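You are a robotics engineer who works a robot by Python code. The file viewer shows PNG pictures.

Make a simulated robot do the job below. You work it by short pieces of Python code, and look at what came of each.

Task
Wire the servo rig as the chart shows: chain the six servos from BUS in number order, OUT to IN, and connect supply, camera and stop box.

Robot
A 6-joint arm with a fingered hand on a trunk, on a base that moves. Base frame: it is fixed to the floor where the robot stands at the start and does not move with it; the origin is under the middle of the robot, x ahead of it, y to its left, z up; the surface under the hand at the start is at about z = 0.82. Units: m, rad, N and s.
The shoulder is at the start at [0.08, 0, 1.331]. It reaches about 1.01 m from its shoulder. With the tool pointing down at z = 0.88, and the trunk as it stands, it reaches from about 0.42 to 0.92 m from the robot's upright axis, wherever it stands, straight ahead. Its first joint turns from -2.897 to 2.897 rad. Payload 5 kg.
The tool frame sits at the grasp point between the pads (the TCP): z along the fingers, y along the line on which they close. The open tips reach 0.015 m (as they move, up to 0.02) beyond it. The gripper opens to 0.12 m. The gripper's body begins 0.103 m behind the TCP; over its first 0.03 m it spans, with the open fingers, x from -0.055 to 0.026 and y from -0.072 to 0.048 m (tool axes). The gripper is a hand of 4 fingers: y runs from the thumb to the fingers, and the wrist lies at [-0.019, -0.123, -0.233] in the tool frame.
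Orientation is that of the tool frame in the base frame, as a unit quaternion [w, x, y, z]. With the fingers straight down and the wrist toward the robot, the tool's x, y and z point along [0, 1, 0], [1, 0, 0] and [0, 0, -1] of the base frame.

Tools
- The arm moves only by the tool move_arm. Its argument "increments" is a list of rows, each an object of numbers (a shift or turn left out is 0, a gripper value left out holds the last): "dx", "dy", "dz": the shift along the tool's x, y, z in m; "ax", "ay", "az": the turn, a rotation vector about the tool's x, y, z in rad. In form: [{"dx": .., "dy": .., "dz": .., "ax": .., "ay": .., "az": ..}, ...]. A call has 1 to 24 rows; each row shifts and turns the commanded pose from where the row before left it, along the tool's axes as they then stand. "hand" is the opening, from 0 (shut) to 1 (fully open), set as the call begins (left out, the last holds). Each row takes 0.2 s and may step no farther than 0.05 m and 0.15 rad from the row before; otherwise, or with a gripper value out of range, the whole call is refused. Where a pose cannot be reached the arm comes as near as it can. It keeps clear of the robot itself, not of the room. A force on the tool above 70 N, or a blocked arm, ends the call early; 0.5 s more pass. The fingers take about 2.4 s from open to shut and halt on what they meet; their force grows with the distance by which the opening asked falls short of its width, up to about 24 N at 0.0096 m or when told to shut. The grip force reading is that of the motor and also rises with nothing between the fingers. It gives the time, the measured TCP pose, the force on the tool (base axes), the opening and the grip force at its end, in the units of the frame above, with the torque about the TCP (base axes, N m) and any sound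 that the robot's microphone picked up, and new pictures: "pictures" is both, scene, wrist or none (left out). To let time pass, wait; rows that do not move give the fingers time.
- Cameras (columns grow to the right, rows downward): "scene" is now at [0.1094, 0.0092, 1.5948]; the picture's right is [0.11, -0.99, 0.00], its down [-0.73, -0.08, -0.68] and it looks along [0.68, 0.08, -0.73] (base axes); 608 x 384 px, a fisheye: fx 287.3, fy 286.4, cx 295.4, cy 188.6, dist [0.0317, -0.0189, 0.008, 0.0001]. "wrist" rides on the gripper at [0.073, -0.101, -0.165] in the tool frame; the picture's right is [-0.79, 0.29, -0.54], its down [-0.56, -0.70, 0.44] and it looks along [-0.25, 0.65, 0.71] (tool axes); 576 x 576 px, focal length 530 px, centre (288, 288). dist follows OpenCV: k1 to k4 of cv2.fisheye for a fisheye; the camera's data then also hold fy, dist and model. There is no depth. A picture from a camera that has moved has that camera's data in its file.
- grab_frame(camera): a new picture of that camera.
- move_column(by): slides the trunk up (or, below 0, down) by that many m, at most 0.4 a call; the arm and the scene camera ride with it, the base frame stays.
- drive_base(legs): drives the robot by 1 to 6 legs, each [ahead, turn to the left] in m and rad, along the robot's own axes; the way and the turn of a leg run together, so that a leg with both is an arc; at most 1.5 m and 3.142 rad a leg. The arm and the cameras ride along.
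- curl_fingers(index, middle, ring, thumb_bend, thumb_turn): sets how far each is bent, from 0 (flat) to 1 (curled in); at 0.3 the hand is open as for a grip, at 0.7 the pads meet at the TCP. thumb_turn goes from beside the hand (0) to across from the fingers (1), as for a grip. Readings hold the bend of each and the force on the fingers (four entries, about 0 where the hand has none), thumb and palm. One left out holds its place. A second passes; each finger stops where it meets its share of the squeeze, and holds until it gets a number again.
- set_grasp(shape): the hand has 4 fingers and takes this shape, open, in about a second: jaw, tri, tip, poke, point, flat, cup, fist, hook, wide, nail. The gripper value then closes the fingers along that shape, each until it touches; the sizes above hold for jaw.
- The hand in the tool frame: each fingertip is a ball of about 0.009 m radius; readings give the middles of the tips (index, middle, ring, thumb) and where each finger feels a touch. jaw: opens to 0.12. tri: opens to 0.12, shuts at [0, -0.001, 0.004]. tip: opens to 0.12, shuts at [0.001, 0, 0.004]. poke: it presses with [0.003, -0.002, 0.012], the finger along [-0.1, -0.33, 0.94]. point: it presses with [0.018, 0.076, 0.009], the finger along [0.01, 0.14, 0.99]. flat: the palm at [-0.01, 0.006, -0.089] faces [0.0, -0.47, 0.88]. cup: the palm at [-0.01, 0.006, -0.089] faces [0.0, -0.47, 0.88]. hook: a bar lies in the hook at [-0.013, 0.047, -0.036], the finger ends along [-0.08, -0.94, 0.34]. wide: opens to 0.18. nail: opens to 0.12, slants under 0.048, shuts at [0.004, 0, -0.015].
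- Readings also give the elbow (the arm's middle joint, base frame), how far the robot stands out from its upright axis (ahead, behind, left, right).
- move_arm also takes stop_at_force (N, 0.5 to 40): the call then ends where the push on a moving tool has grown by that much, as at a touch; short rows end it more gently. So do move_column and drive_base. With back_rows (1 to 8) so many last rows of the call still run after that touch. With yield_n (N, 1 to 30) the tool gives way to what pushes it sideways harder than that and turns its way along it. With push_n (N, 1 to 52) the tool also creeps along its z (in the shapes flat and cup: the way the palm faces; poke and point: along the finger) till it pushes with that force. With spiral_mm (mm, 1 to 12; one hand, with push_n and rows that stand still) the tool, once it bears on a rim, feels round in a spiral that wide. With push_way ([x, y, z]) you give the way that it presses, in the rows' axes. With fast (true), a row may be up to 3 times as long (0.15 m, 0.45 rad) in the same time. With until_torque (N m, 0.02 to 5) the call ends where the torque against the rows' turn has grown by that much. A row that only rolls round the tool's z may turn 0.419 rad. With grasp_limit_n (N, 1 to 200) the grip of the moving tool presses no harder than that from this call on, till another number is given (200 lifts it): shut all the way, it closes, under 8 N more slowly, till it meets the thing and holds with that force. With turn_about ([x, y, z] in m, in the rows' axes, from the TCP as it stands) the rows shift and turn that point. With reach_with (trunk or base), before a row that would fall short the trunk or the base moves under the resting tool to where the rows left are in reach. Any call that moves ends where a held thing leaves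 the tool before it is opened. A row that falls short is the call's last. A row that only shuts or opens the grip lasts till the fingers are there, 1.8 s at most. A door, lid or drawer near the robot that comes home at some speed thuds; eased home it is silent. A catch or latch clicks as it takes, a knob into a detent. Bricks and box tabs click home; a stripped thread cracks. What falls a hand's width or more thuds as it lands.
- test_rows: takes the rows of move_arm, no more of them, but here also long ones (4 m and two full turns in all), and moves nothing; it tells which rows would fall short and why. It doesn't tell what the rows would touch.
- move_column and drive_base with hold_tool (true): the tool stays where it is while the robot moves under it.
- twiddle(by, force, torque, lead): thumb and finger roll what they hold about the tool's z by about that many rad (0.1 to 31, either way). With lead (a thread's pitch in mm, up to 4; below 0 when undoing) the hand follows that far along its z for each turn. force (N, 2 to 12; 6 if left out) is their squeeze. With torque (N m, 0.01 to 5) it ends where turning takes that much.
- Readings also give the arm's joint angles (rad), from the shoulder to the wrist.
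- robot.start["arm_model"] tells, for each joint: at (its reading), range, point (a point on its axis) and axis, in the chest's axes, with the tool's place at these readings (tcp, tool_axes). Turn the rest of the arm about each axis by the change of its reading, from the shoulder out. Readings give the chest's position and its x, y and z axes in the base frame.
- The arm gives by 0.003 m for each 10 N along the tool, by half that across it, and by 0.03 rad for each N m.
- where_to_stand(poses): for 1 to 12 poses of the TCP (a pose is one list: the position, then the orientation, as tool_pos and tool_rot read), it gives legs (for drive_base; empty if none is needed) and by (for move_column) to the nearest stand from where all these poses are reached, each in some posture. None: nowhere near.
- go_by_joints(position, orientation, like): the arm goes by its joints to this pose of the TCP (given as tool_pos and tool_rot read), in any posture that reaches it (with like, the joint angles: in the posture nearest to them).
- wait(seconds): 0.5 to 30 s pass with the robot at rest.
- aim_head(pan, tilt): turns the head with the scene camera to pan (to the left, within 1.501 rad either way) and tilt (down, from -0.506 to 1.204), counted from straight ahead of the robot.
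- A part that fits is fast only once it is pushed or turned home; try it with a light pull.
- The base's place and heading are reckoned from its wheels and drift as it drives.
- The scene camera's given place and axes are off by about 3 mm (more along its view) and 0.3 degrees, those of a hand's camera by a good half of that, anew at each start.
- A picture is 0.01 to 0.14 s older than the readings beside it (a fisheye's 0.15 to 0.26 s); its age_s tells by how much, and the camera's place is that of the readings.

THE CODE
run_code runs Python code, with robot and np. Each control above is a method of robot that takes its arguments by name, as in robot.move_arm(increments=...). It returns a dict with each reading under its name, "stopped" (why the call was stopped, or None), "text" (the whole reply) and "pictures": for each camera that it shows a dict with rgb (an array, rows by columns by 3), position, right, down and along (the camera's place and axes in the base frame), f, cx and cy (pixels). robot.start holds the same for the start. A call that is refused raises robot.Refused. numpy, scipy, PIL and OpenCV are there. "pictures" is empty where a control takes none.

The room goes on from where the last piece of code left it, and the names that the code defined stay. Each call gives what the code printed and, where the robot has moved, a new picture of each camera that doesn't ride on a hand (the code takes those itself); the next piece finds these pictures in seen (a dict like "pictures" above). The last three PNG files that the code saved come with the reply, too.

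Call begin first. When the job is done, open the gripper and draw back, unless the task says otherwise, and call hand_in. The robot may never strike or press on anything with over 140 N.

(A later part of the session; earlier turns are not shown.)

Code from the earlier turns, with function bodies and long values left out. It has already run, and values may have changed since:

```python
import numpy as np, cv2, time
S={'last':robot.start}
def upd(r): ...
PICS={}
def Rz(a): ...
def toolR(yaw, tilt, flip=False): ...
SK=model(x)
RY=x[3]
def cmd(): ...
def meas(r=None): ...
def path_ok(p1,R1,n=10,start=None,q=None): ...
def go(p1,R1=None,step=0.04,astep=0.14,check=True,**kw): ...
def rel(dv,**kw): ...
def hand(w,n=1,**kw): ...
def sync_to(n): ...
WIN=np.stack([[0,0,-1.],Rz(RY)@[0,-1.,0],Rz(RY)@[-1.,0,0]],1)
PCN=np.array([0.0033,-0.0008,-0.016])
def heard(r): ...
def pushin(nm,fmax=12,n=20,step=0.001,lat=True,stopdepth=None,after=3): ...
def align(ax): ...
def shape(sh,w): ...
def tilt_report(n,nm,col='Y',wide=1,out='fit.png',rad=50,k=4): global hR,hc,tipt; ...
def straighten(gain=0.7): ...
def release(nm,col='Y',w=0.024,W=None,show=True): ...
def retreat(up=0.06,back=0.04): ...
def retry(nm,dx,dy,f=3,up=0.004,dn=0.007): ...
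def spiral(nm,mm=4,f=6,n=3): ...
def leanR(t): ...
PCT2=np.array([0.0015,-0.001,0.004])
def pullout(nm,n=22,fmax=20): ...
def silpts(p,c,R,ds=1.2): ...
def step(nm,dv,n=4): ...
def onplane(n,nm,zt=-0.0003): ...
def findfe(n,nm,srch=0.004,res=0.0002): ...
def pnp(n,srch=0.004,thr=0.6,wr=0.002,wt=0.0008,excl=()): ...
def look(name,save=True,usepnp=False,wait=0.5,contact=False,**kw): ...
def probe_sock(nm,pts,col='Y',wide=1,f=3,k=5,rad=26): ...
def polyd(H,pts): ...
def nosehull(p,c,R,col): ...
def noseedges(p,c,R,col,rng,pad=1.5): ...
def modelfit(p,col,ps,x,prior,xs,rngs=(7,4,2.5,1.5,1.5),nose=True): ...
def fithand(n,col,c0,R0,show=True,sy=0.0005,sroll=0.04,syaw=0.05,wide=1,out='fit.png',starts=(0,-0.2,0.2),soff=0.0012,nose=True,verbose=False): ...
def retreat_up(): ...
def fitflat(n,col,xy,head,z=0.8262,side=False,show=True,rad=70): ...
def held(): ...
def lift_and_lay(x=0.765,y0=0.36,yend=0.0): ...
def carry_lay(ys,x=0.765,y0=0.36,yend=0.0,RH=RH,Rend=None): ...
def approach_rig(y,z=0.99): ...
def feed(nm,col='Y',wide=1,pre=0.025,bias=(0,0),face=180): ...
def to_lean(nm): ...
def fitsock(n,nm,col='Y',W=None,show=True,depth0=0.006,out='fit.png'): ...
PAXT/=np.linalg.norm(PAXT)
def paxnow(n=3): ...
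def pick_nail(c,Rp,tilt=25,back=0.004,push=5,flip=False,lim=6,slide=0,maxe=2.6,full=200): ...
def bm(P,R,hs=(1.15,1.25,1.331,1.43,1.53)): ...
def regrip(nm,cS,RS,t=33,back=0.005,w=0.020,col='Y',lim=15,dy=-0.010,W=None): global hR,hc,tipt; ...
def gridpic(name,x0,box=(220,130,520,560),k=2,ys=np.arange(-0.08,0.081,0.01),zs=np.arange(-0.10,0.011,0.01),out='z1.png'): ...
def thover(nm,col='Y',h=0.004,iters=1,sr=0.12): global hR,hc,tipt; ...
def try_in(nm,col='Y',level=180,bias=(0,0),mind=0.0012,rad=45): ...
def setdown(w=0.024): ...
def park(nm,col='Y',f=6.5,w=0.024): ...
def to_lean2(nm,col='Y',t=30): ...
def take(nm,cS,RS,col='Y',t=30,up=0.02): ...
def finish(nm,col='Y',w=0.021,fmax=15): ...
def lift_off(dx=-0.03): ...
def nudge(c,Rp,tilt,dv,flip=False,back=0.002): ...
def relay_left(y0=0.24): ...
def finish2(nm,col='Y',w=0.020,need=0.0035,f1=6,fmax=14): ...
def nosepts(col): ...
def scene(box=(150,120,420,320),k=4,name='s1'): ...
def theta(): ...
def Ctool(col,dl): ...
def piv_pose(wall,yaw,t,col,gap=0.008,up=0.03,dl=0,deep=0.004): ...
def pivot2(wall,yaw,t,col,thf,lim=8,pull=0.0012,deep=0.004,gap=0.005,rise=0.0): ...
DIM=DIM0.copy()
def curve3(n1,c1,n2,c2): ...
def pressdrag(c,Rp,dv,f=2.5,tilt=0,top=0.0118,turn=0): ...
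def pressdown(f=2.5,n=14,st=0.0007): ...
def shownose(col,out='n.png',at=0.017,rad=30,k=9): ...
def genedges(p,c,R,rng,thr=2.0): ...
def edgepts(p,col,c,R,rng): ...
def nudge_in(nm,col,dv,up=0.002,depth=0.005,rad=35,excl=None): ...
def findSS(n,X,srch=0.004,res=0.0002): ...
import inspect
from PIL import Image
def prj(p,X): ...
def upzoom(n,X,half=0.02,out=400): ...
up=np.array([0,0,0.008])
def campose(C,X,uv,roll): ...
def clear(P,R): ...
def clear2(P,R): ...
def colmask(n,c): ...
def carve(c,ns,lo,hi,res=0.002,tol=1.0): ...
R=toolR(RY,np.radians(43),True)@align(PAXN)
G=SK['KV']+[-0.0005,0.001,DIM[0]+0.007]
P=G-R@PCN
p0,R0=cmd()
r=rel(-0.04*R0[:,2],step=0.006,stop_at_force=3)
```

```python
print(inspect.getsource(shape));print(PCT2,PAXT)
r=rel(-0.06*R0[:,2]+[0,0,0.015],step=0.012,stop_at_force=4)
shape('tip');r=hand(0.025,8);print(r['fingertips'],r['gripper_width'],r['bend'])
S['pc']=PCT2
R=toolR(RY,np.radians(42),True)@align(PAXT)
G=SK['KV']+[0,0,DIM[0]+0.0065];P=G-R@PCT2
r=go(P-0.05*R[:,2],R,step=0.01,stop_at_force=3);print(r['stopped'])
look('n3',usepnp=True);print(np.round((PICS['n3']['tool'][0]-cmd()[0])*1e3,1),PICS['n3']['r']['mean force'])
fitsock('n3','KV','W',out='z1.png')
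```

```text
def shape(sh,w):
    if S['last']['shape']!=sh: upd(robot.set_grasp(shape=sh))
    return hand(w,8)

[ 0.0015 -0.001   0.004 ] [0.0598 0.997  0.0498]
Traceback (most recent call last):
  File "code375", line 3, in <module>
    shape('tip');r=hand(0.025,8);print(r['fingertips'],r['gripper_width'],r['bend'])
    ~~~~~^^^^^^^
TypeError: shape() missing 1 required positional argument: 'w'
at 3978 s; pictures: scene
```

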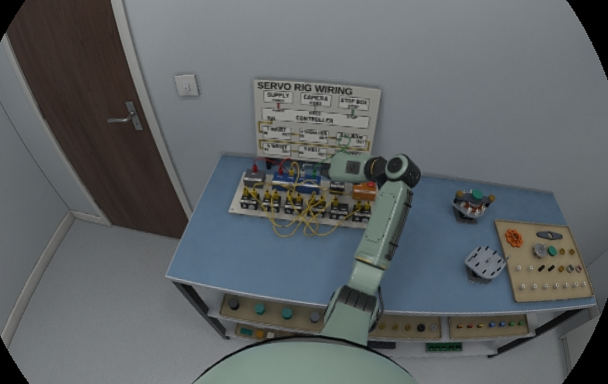

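```python
r=shape('tip',0.024);print(r['fingertips'],r['gripper_width'],r['bend'])
S['pc']=PCT2
R=toolR(RY,np.radians(42),True)@align(PAXT)
G=SK['KV']+[0,0,DIM[0]+0.0065];P=G-R@PCT2
r=go(P-0.04*R[:,2],R,step=0.01,stop_at_force=3);print(r['stopped'])
look('n3',usepnp=True);print(np.round((PICS['n3']['tool'][0]-cmd()[0])*1e3,1),PICS['n3']['r']['mean force'])
fitsock('n3','KV','W',out='z1.png')
```

```text
[[0.0026, 0.0215, 0.0051], [-0.0105, -0.0042, -0.0548], [-0.0339, -0.0077, -0.0649], [-0.0004, -0.0225, 0.004]] 0.0234 [0.61, 0.93, 0.95, 0.62, 1.0]
None
[-0.1 -0.1  0.4] [0.01, 0.58, 0.12]
in socket KV depth mm 5.5 axis [-0.053  0.015 -0.998] inl 68 106
at 3987 s; pictures: scene, n3.png, z1.png
```

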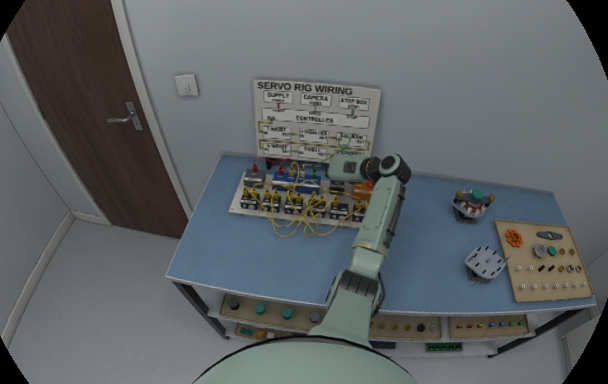

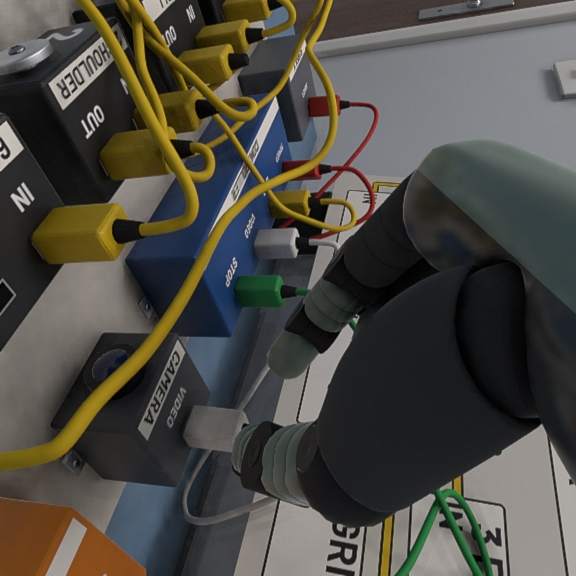

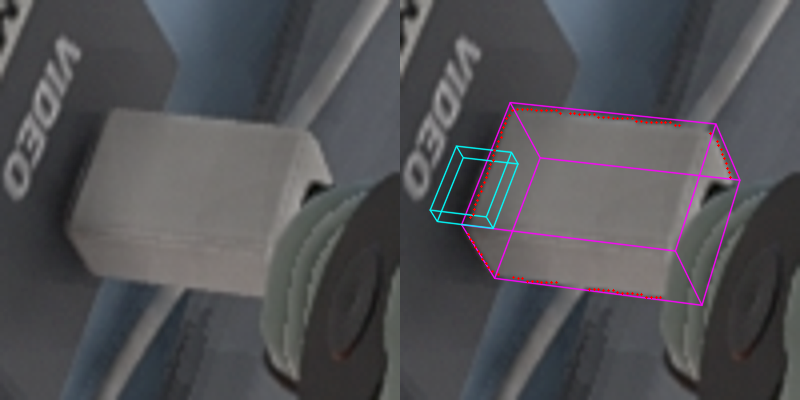

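```python
sync_to('n3')
r=go(P-0.015*R[:,2],R,step=0.004,stop_at_force=2.5);print(r['stopped'])
look('n4',usepnp=True,save=False);print(np.round((PICS['n4']['tool'][0]-cmd()[0])*1e3,1));sync_to('n4')
if not r['stopped']:
    r=go(P,R,step=0.003,stop_at_force=2.5);print(r['stopped'],r.get('touch'))
    look('n5',usepnp=True);Pt,Rt=PICS['n5']['tool'];print('pinch rel socket',np.round((Pt+Rt@PCT2-SK['KV'])*1e3,1),PICS['n5']['r']['mean force'])
    if not r['stopped']:
        r=upd(robot.move_arm(increments=[{}]*7,hand=0,grasp_limit_n=15));print(r['mean force'],r['finger forces'],r['gripper_width'],heard(r),r['fingertips'],r.get('touch'))
        look('n6',usepnp=True,save=False,contact=True)
        Pm,Rm=meas();tipt=Rm.T@(SK['KV']+[0,0,-0.006]-Pm)
        if r['finger forces'][0]>5:
            ok=pushin('KV',fmax=11,n=10,step=0.001,after=2)
            look('n7',usepnp=True,save=False,contact=True)
            Image.fromarray(np.hstack([upzoom(n,SK['KV']+up*1.5,0.025,500)[:,80:420] for n in ['n5','n6','n7','m4']])).save('z1.png')
```

```text
None
[-0.1 -0.  -0.4]
None None
pinch rel socket [ 0.3 -0.8 19.3] [0.17, -0.28, -0.1]
[0.1, 0.44, 0.06] [13.9, 0.0, 0.1, 0.1, 13.4, 0.0] 0.0119 [] [[0.0021, 0.013, 0.0053], [-0.0116, -0.0029, -0.0692], [-0.0328, -0.0064, -0.0786], [0.0002, -0.0163, 0.0027]] [[0.0018, 0.0075, 0.0048], None, None, [0.0012, -0.0091, 0.0027]]
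-4.5:(-0.4 0.2 1.2) | -4.9:(-0.0 0.3 3.4) | -4.8:(-0.2 0.0 3.9) | -5.0:(-0.2 -0.4 5.0) | -6.7:(0.4 -0.2 6.4) | -7.0:(-0.2 0.1 8.3) | -7.1:(-1.0 0.1 9.0) | -7.1:(-1.4 -1.3 10.0) | -5.9:(-0.9 -0.2 11.5)
ff [15.1, 0.0, 0.1, 0.0, 15.4, 0.0] stopped None snap False
at 4002 s; pictures: scene, n5.png, z1.png
```

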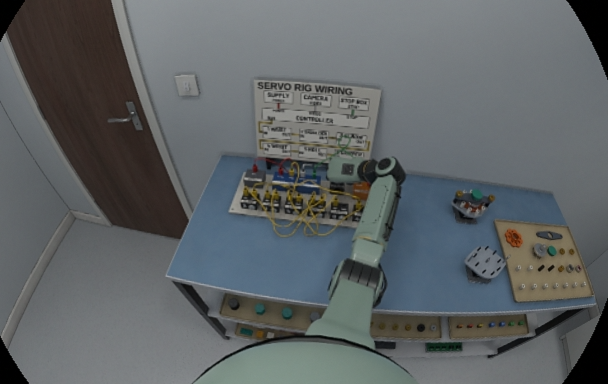

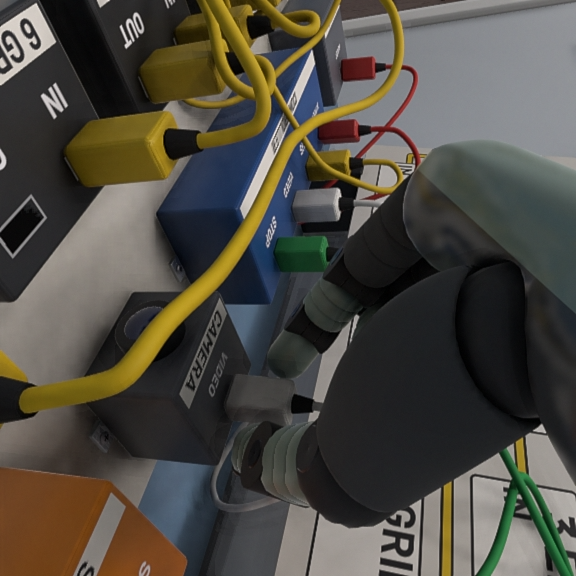

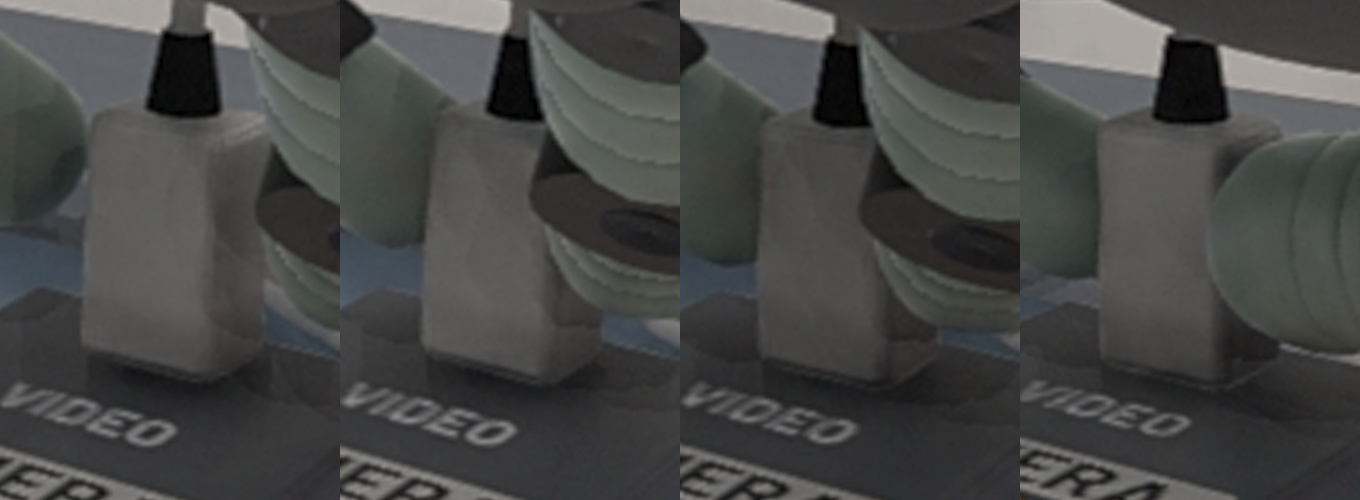

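```python
r=step('KV',[-0.0005,0,0]);r=step('KV',[-0.0002,0,0.002]);r=step('KV',[0,0,0.002])
for k in range(5):
    F=np.array(r['mean force'])
    if F[2]<3 and np.abs(F[:2]).max()<0.7: break
    r=step('KV',[np.clip(F[0]*0.0003,-0.0005,0.0005),np.clip(F[1]*0.0003,-0.0005,0.0005),np.clip((F[2]-2)*0.0006,0,0.002)])
look('n8',usepnp=True,save=False,contact=True)
r=hand(0.024,5);print(r['mean force'],r['finger forces'],heard(r),r.get('touch'))
look('n9',usepnp=True,save=False);Pt,Rt=PICS['n9']['tool'];print('pinch rel socket',np.round((Pt+Rt@PCT2-SK['KV'])*1e3,1))
Image.fromarray(np.hstack([upzoom(n,SK['KV']+up*1.5,0.025,500)[:,80:420] for n in ['n5','n7','n8','n9']])).save('z1.png')
```

```text
[-0.3 -1.1 -5.9] [-0.94, -0.25, 11.19] []
[-0.5 -1.1 -5.7] [0.02, -0.64, 8.86] []
[-0.3 -1.1 -5.5] [-1.1, -0.21, 7.45] []
[ 0.7 -1.3 -4.6] [0.28, 0.23, 4.21] []
[ 0.7 -1.3 -4.4] [0.7, -1.03, 2.58] []
[ 0.7 -1.3 -4.2] [0.91, -0.42, 1.44] []
[ 0.7 -1.3 -4.2] [0.68, -0.13, 0.95] []
[0.17, -0.15, 0.39] [0.1, 0.1, 0.0, 0.0, 0.0, 0.0] [] None
pinch rel socket [-0.  -0.6 18.3]
at 4013 s; pictures: scene, z1.png
```

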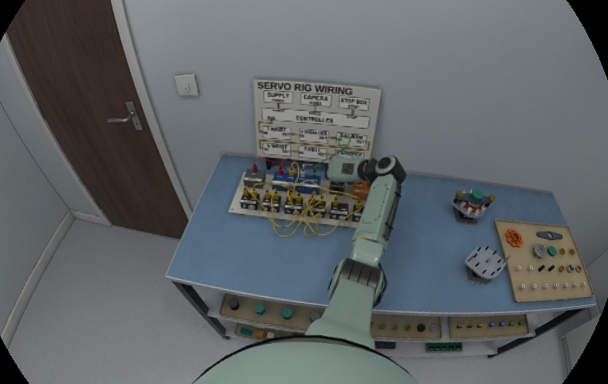

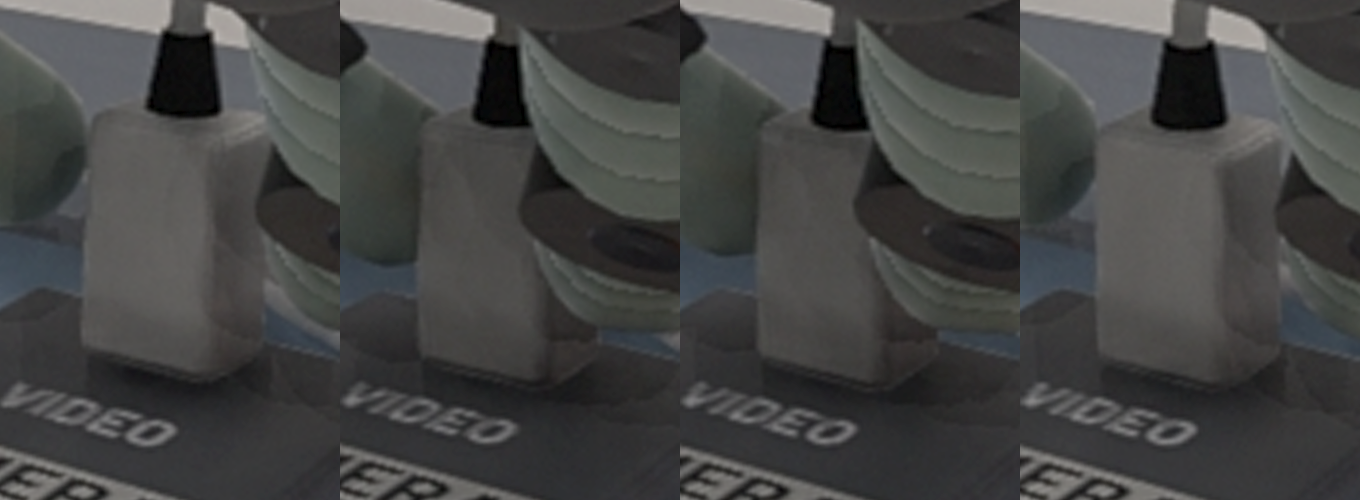

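```python
R0=cmd()[1]
r=rel(-0.015*R0[:,2],step=0.003,stop_at_force=3);print(r['stopped'],heard(r))
r=rel(-0.025*R0[:,2],step=0.006,stop_at_force=3);print(r['stopped'],heard(r))
look('o4',usepnp=True,save=False);fitsock('o4','KV','W',out='z2.png')
r=robot.wait(seconds=15);upd(r);print(heard(r))
look('o5',usepnp=True);fitsock('o5','KV','W',out='z2.png');fitsock('o5','CV','W',show=False);fitsock('o5','CS','G',show=False);fitsock('o5','6I','Y',show=False)
Image.fromarray(np.hstack([upzoom(n,SK['KV']+up*1.5,0.025,500)[:,80:420] for n in ['k1','n3','o4','o5']])).save('z1.png')
```

```text
None []
None []
in socket KV depth mm 6.3 axis [ 0.014  0.    -1.   ] inl 70 110
[]
in socket KV depth mm 6.3 axis [ 0.012 -0.004 -1.   ] inl 70 107
in socket CV depth mm 6.1 axis [-0.006 -0.008 -1.   ] inl 66 87
in socket CS depth mm 14.7 axis [-0.041 -0.02  -0.999] inl 69 82
in socket 6I depth mm 9.0 axis [-0.027 -0.057 -0.998] inl 168 194
at 4032 s; pictures: scene, o5.png, z2.png, z1.png
```

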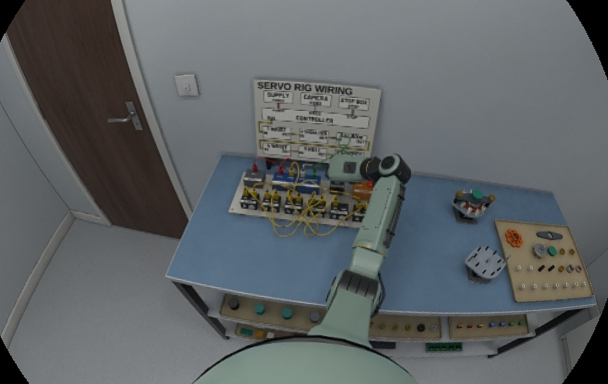

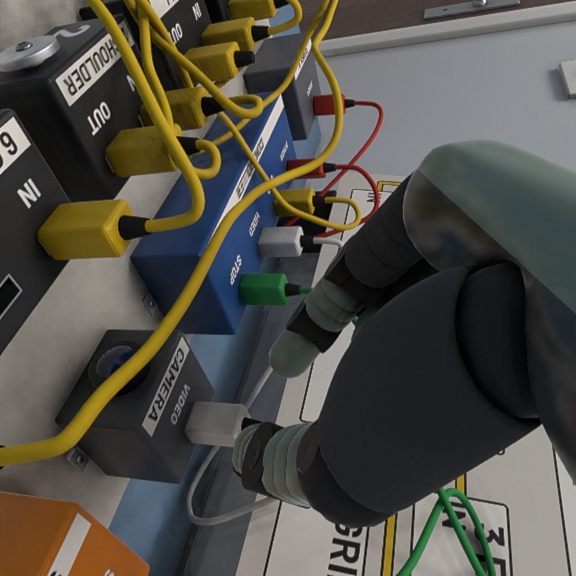

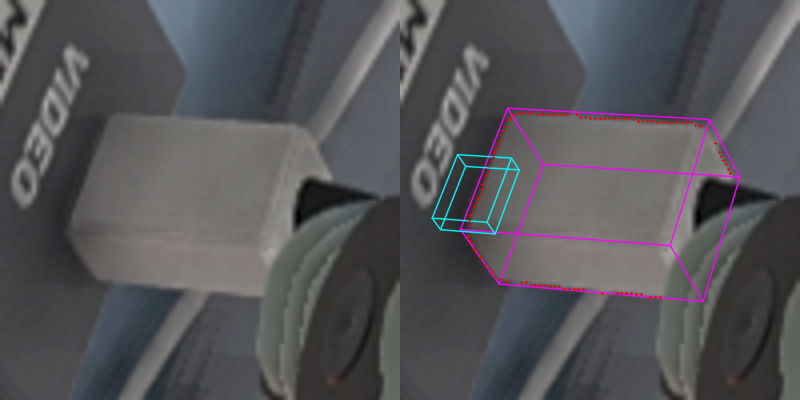

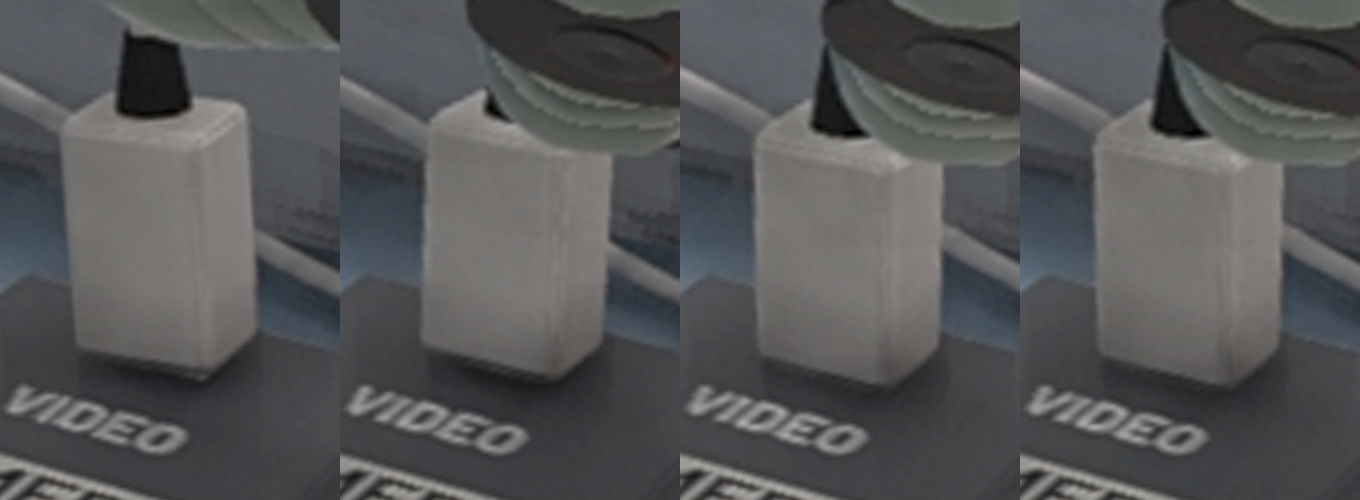

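```python
r=rel(-0.08*R0[:,2]+[0,0,0.02],step=0.012,stop_at_force=4);print(r['stopped'],np.round(cmd()[0],3))
R=toolR(np.radians(-30),np.radians(40),True)@align(PAXT)
G=SK['SP']+[0,0,DIM[0]+0.0065];P=G-R@PCT2
Ppre=P-0.13*R[:,2]+[0,0,0.02];print(np.round(Ppre,3),path_ok(Ppre,R)[:2])
go(Ppre,R,step=0.03,astep=0.08)
look('y0',usepnp=True,save=False)
r=go(P-0.05*R[:,2],R,step=0.01,stop_at_force=3);print(r['stopped'])
look('y1',usepnp=True);print(np.round((PICS['y1']['tool'][0]-cmd()[0])*1e3,1),PICS['y1']['r']['mean force'])
print(np.round(WIN,3))
for a in (40,50,60,70,80):
    print(a,end=' ');fitsock('y1','SP','R',W=Rz(np.radians(a))@WIN,out='z1.png',show=(a==60))
```

```text
None [ 0.924 -0.065  1.003]
[0.944 0.275 1.015] (True, np.float64(0.4314669734337899))
pnp 2 0.06 [ 0.4 -0.9  0.3  0.6  0.6  0.7]
None
pnp 2 0.04 [-0.   0.  -0.2  0.1 -0.1  0.1]
[ 0.3 -0.1 -0.2] [0.05, 0.08, 0.05]
[[ 0.    -0.047 -0.999]
 [ 0.    -0.999  0.047]
 [-1.     0.     0.   ]]
40 in socket SP depth mm 8.9 axis [-0.004 -0.01  -1.   ] inl 45 68
50 in socket SP depth mm 9.0 axis [-0.027 -0.02  -0.999] inl 58 84
60 in socket SP depth mm 8.9 axis [-0.057 -0.029 -0.998] inl 118 128
70 in socket SP depth mm 8.4 axis [-0.009 -0.044 -0.999] inl 52 73
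80 in socket SP depth mm 8.7 axis [ 0.006  0.035 -0.999] inl 23 38
at 4044 s; pictures: scene, y1.png, z1.png
```

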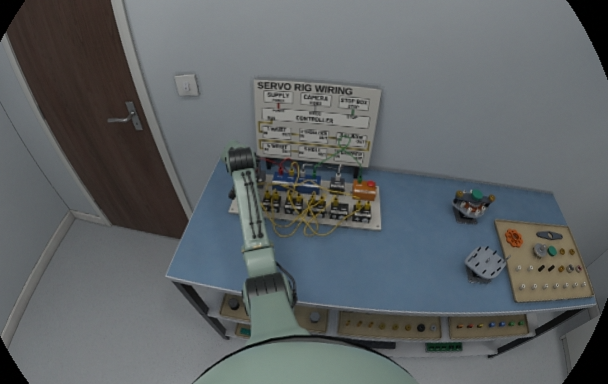

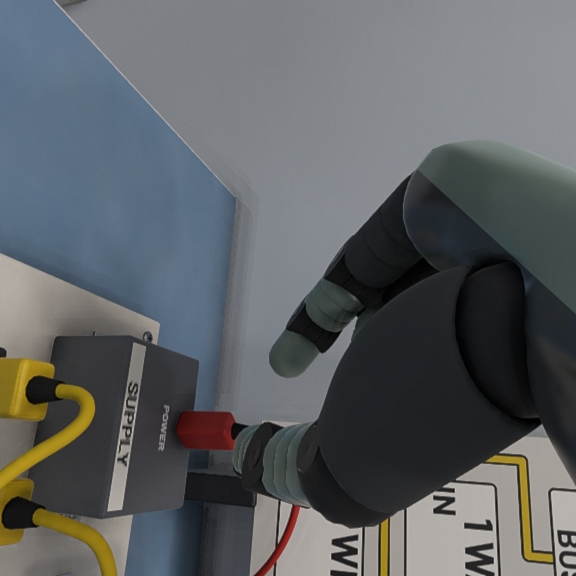

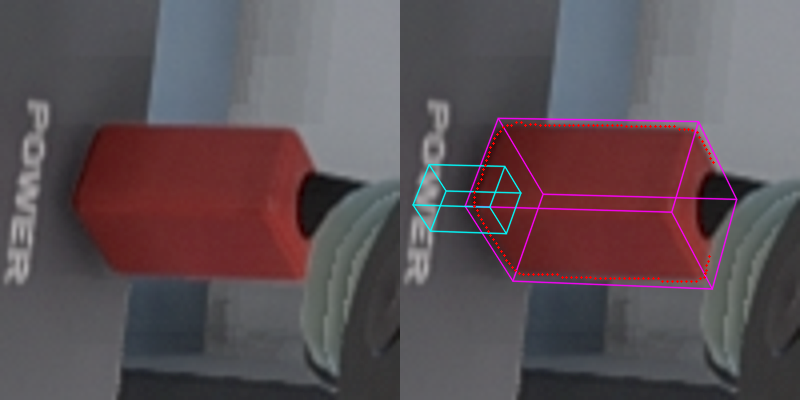

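```python
sync_to('y1');hand(0.021,3)
G=SK['SP']+[0.0003,0.0003,DIM[0]+0.0065];P=G-R@PCT2
r=go(P-0.015*R[:,2],R,step=0.004,stop_at_force=2.5);print(r['stopped'])
look('y2',usepnp=True,save=False);print(np.round((PICS['y2']['tool'][0]-cmd()[0])*1e3,1));sync_to('y2')
if not r['stopped']:
    r=go(P,R,step=0.003,stop_at_force=2.5);print(r['stopped'],r.get('touch'))
    look('y3',usepnp=True);Pt,Rt=PICS['y3']['tool'];print('pinch rel socket',np.round((Pt+Rt@PCT2-SK['SP'])*1e3,1),PICS['y3']['r']['mean force'])
    if not r['stopped']:
        r=upd(robot.move_arm(increments=[{}]*7,hand=0,grasp_limit_n=15));print(r['mean force'],r['finger forces'],r['gripper_width'],heard(r),r['fingertips'],r.get('touch'))
        look('y4',usepnp=True,save=False,contact=True)
        Pm,Rm=meas();tipt=Rm.T@(SK['SP']+[0,0,-0.009]-Pm)
        if r['finger forces'][0]>5:
            ok=pushin('SP',fmax=11,n=10,step=0.001,after=2)
            look('y5',usepnp=True,save=False,contact=True)
            Image.fromarray(np.hstack([upzoom(n,SK['SP']+up*1.5,0.025,500)[:,80:420] for n in ['y3','y4','y5']])).save('z1.png')
```

```text
None
pnp 2 0.06 [ 0.1 -0.2 -0.2 -0.   0.7  0.2]
[0.1 1.5 0.3]
None None
pnp 2 0.03 [-0.   0.  -0.1  0.1 -0.1  0.2]
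pinch rel socket [ 0.9 -0.2 19.1] [-0.09, 0.1, 0.2]
[0.91, 0.84, 0.11] [15.6, 0.0, 0.0, 0.0, 13.5, 0.1] 0.0069 [] [[0.0031, 0.0103, 0.0042], [-0.0108, -0.0037, -0.0689], [-0.0333, -0.0062, -0.0776], [0.0001, -0.014, 0.0034]] [[0.0029, 0.0041, 0.0046], None, None, [0.001, -0.0061, 0.0028]]
pnp 2 0.03 [-0.   0.1 -0.   0.3 -0.2  0.3]
-9.1:(1.9 1.3 0.3) | -9.0:(1.2 0.8 2.7) | -9.1:(1.2 0.3 4.2) | -9.1:(1.2 -0.0 4.4) | -9.3:(1.1 -0.3 5.0) | -9.5:(0.7 0.5 6.3) | -9.7:(0.5 -0.0 7.9) | -9.8:(-0.4 -0.6 8.8) | -10.0:(-0.6 -0.3 10.3) | -10.1:(-2.0 -1.2 11.3)
ff [14.2, 0.0, 0.0, 0.0, 16.5, 0.0] stopped None snap False
pnp 2 0.07 [-0.   0.3 -0.2  0.5 -0.1  0.8]
at 4062 s; pictures: scene, y3.png, z1.png
```

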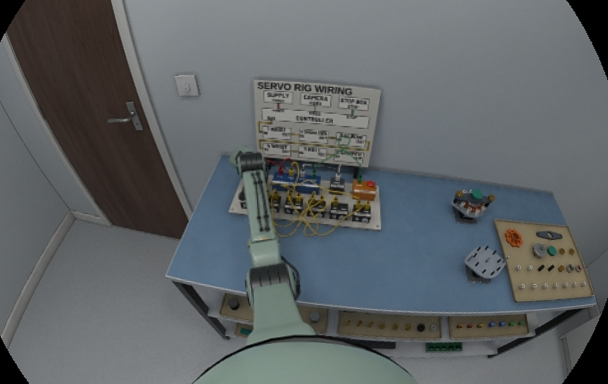

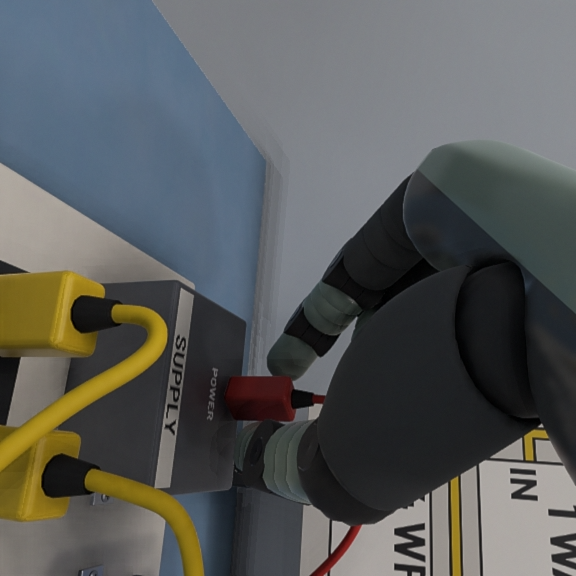

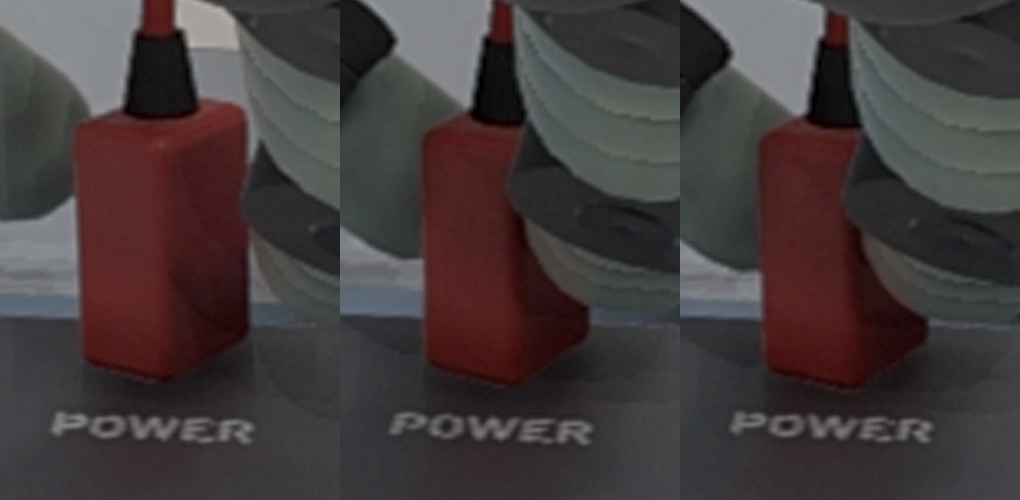

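```python
r=step('SP',[-0.0005,-0.0003,0.001])
for k in range(8):
    F=np.array(r['mean force'])
    if F[2]<3 and np.abs(F[:2]).max()<0.9: break
    r=step('SP',[np.clip(F[0]*0.0003,-0.0005,0.0005),np.clip(F[1]*0.0003,-0.0005,0.0005),np.clip((F[2]-2)*0.0006,0,0.002)])
look('y6',usepnp=True,save=False,contact=True)
r=hand(0.021,5);print(r['mean force'],r['finger forces'],heard(r),r.get('touch'))
look('y7',usepnp=True,save=False)
R0=cmd()[1]
r=rel(-0.015*R0[:,2],step=0.003,stop_at_force=3);print(r['stopped'],heard(r))
r=rel(-0.035*R0[:,2],step=0.006,stop_at_force=3);print(r['stopped'],heard(r))
look('y8',usepnp=True,save=False);fitsock('y8','SP','R',W=Rz(np.radians(60))@WIN,out='z2.png')
Image.fromarray(np.hstack([upzoom(n,SK['SP']+up*1.5,0.025,500)[:,80:420] for n in ['y3','y6','y7','y1','y8']])).save('z1.png')
```

```text
[  0.3   0.9 -10. ] [-0.46, -0.72, 10.55] []
[-0.1  0.7 -9.8] [1.9, -0.47, 8.16] []
[-0.   0.6 -9.5] [0.86, -0.41, 5.3] []
[  0.1   0.2 -10.2] [1.33, 0.16, 3.42] []
[ 0.1 -0.1 -9.9] [0.81, 1.71, 1.66] []
[  0.4   0.1 -10.1] [-0.55, 0.17, 2.41] []
pnp 2 0.03 [0.  0.1 0.1 0.3 0.2 0.4]
[-0.29, -0.04, 0.57] [0.1, 0.0, 0.1, 0.0, 0.1, 0.1] [] None
pnp 2 0.18 [-0.   0.4  0.6  0.5 -0.3  0.2]
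None []
None []
pnp 2 0.09 [-0.2  0.1  0.3  0.1 -0.5  0. ]
in socket SP depth mm 9.7 axis [-0.008 -0.001 -1.   ] inl 97 124
at 4076 s; pictures: scene, z2.png, z1.png
```

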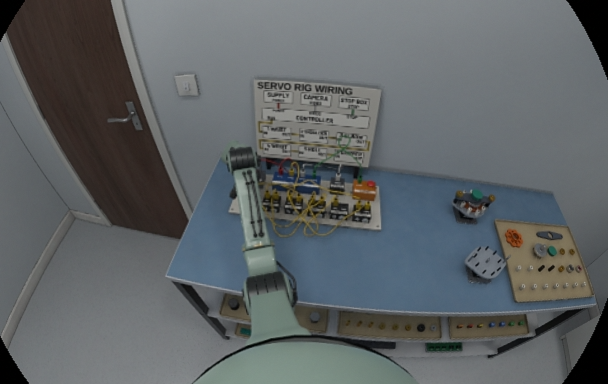

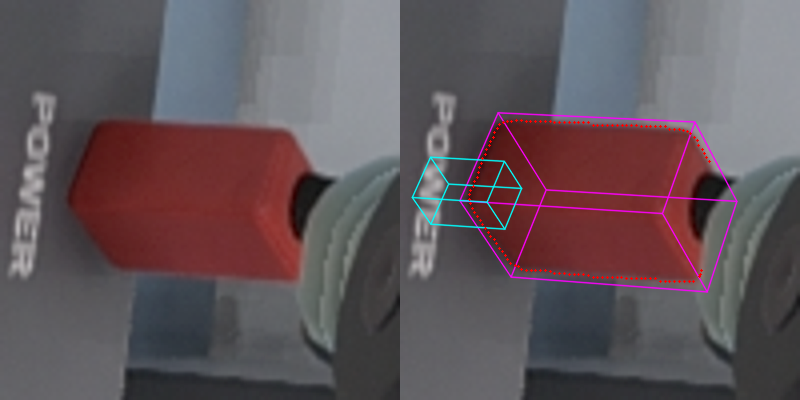

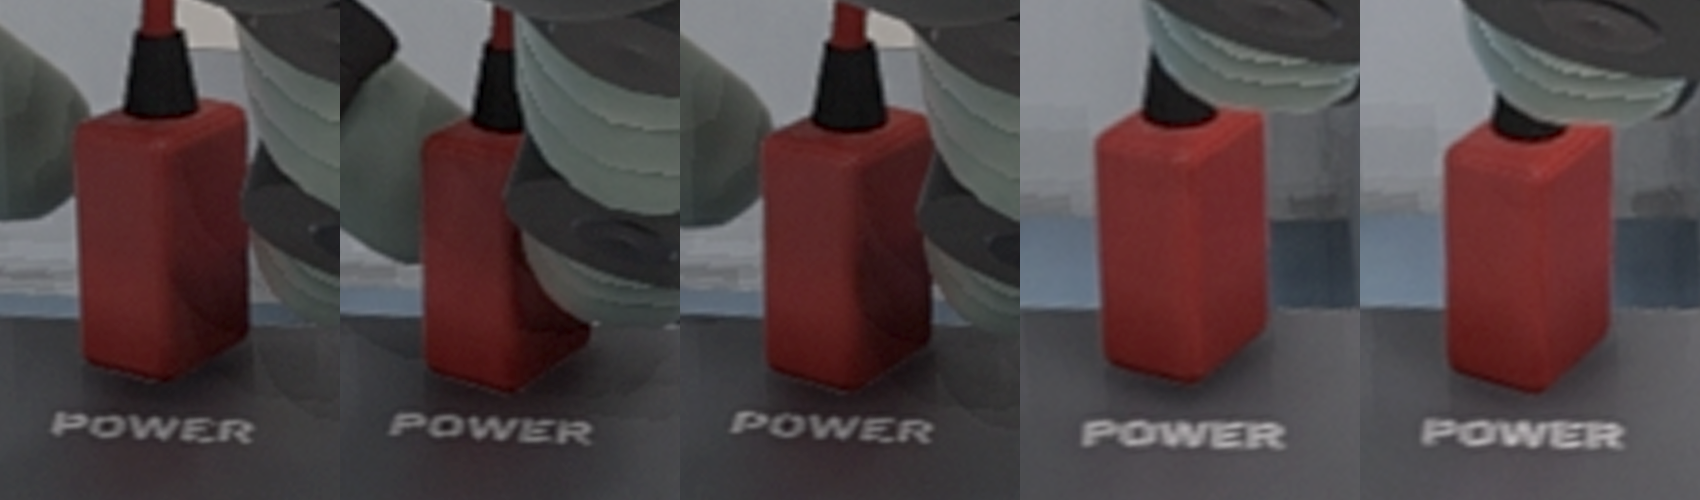

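```python
r=rel(-0.08*R0[:,2]+[0,0,0.025],step=0.012,stop_at_force=4);print(r['stopped'],np.round(cmd()[0],3))
rel([-0.10,0,0.0],step=0.03)
VW={}
for i,y in enumerate((0.215,0.12,0.03,-0.06,-0.14)):
    X=np.array([0.90+0.047*y,y,0.88]);C=np.array([0.635,y+0.012,0.96])
    P,R=campose(C,X,(190,190),np.radians(25))
    c=clear2(P,R);ok=path_ok(P,R)[:2];print(np.round(P,3),np.round(c,3),ok)
    if c[0]<0.02 or not ok[0]: continue
    go(P,R,step=0.025,astep=0.08)
    look('f%d'%i,usepnp=True,save=(i in (1,3)))
scene()
```

```text
None [0.946 0.274 1.018]
[0.838 0.182 0.981] [0.031 0.96  1.063] (True, np.float64(0.6038514283490275))
[0.838 0.087 0.98 ] [0.031 0.96  1.063] (True, np.float64(0.5839781549874041))
[ 0.838 -0.003  0.98 ] [0.03  0.96  1.063] (True, np.float64(0.4969061013434475))
[ 0.838 -0.094  0.979] [0.029 0.96  1.063] (True, np.float64(0.4693962936213709))
[ 0.838 -0.174  0.978] [0.029 0.96  1.063] (True, np.float64(0.4702661527416807))
at 4091 s; pictures: scene, f1.png, f3.png, s1.png
```

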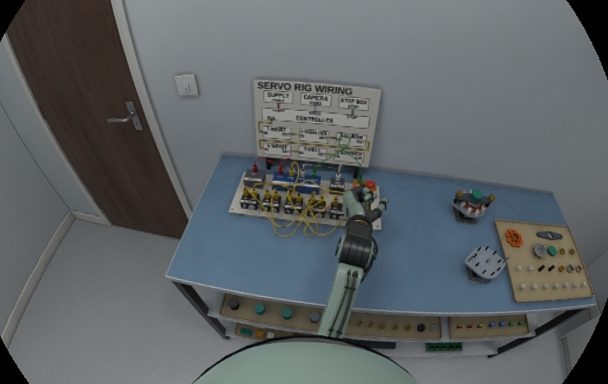

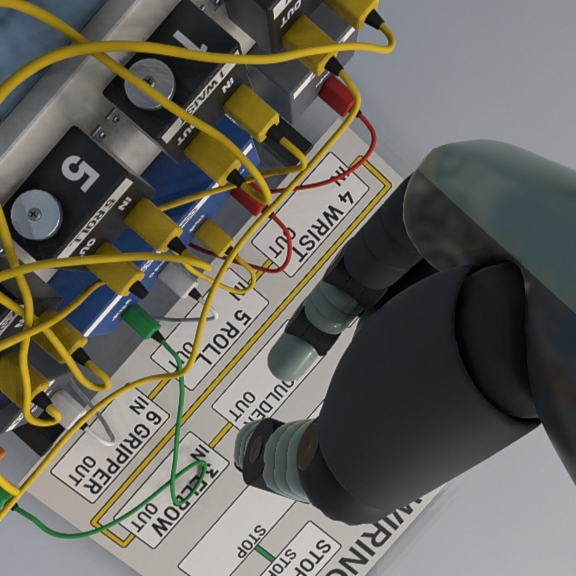

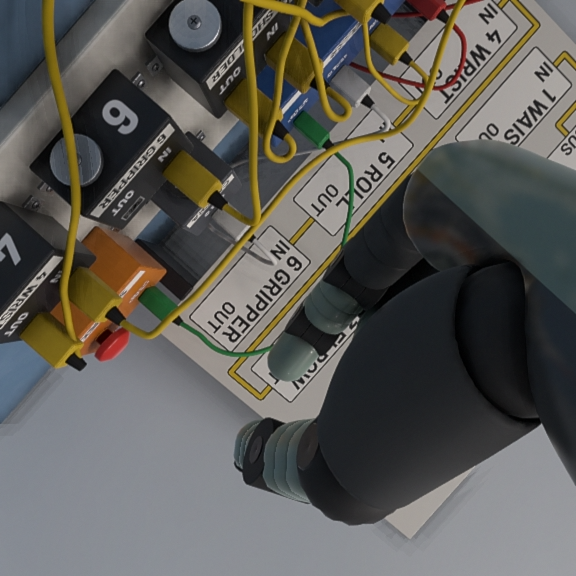

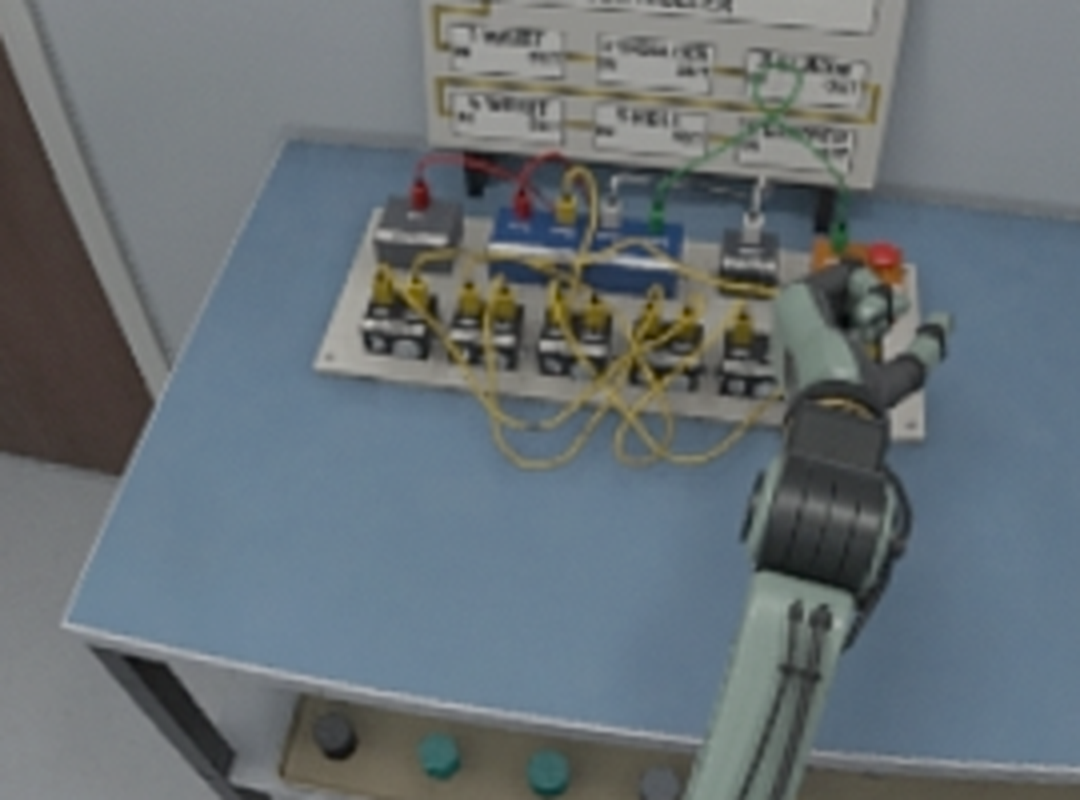

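```python
from PIL import ImageDraw
best={'3I':'f0','3O':'f0','1I':'f0','1O':'f1','5I':'f1','5O':'f1','2I':'f2','2O':'f2','6I':'f3','4I':'f4','4O':'f4','BUS':'f2'}
def tile(n,k):
    im=Image.fromarray(upzoom(n,SK[k]+up*1.5,0.022,330));ImageDraw.Draw(im).text((4,4),k+' '+n,fill=(255,0,0));return np.array(im)
T=[tile(n,k) for k,n in best.items()]
Image.fromarray(np.vstack([np.hstack(T[i:i+4]) for i in (0,4,8)])).save('z1.png')
T=[tile(n,k) for k,n in (('SP','f1'),('CP','f0'),('CP','f3'),('CV','f3'),('CS','f1'),('KV','f4'),('SS','f3'),('BUS','f3'))]
Image.fromarray(np.vstack([np.hstack(T[i:i+4]) for i in (0,4)])).save('z2.png')
for k,n in best.items():
    fitsock(n,k,'Y',show=False)
```

```text
in socket 3I depth mm 8.3 axis [-0.016 -0.009 -1.   ] inl 110 121
in socket 3O depth mm 8.3 axis [-0.009  0.014 -1.   ] inl 99 99
in socket 1I depth mm 8.3 axis [-0.032  0.003 -0.999] inl 95 99
in socket 1O depth mm 8.2 axis [-0.008 -0.003 -1.   ] inl 58 60
in socket 5I depth mm 8.3 axis [ 0.005 -0.003 -1.   ] inl 92 103
in socket 5O depth mm 8.4 axis [-0.009  0.003 -1.   ] inl 76 81
in socket 2I depth mm 8.3 axis [ 0.006 -0.015 -1.   ] inl 71 78
in socket 2O depth mm 8.3 axis [ 0.012 -0.015 -1.   ] inl 59 74
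in socket 6I depth mm 8.2 axis [ 0.02  -0.026 -0.999] inl 86 109
in socket 4I depth mm 10.2 axis [ 0.002 -0.025 -1.   ] inl 18 19
in socket 4O depth mm 8.2 axis [-0.002 -0.021 -1.   ] inl 29 32
in socket BUS depth mm 8.5 axis [-0.048 -0.018 -0.999] inl 60 93
at 4091 s; pictures: z1.png, z2.png
```

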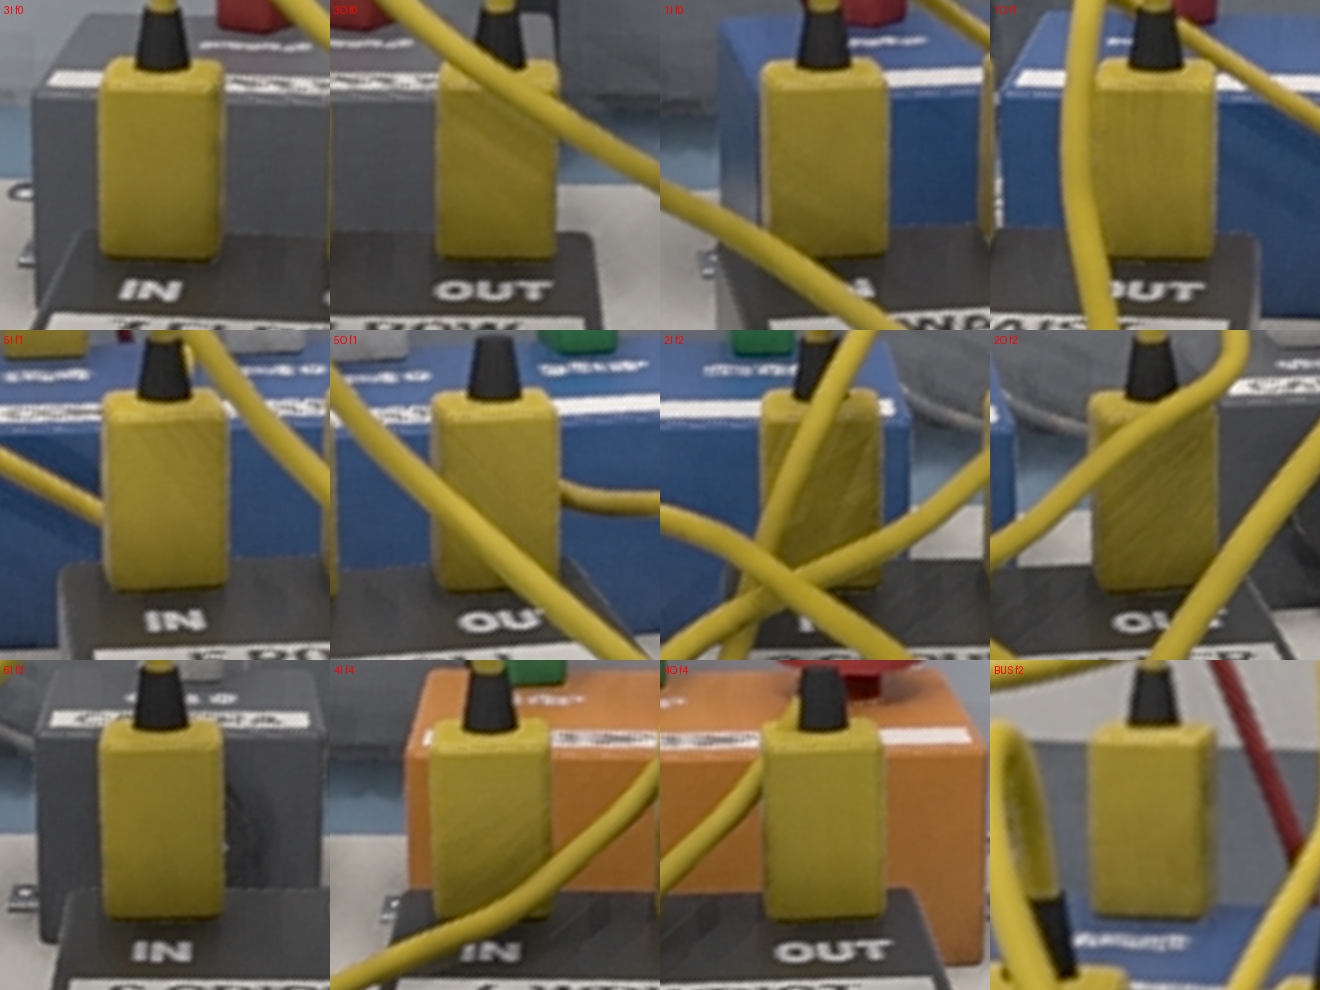

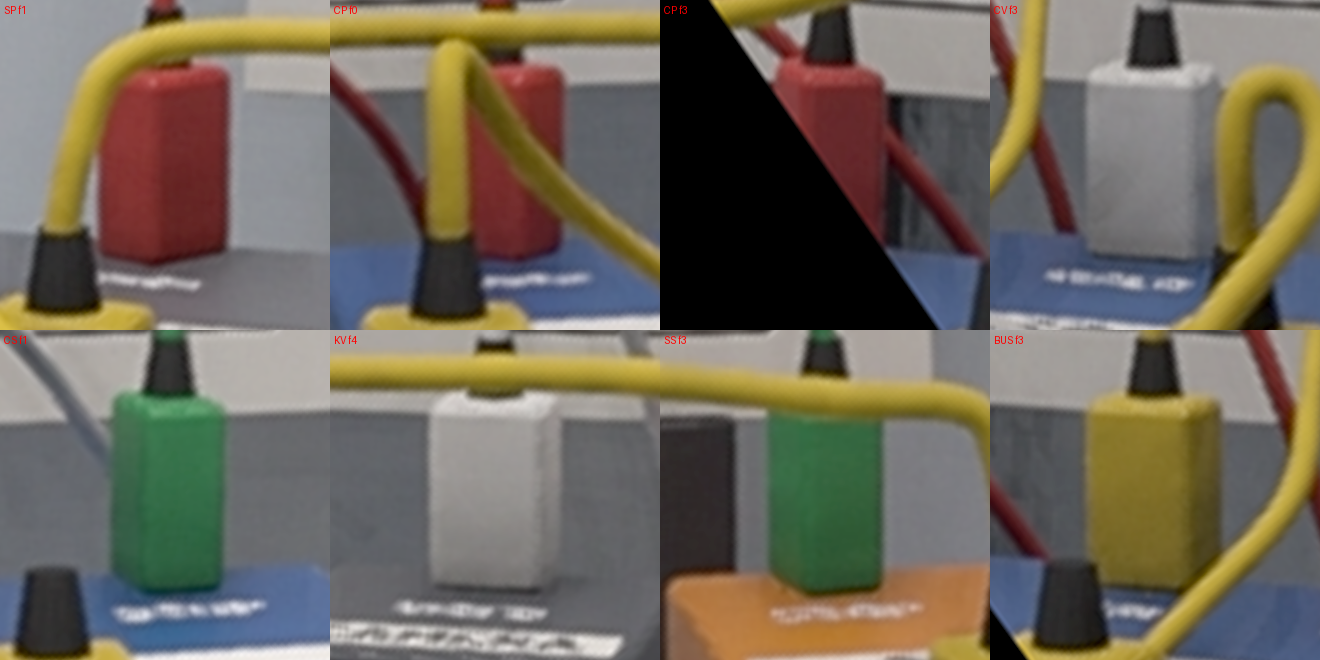

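```python
def tile2(n,k,h=0.045):
    im=Image.fromarray(upzoom(n,SK[k]+up*2.5,h,400));ImageDraw.Draw(im).text((4,4),k+' '+n,fill=(255,0,0));return np.array(im)
Image.fromarray(np.vstack([np.hstack([tile2(n,'4O') for n in ('f3','f4','x3','x4')]),np.hstack([tile2(n,'5O') for n in ('f0','f2','k1','o5')])])).save('z1.png')
```

```text
at 4091 s; pictures: z1.png
```

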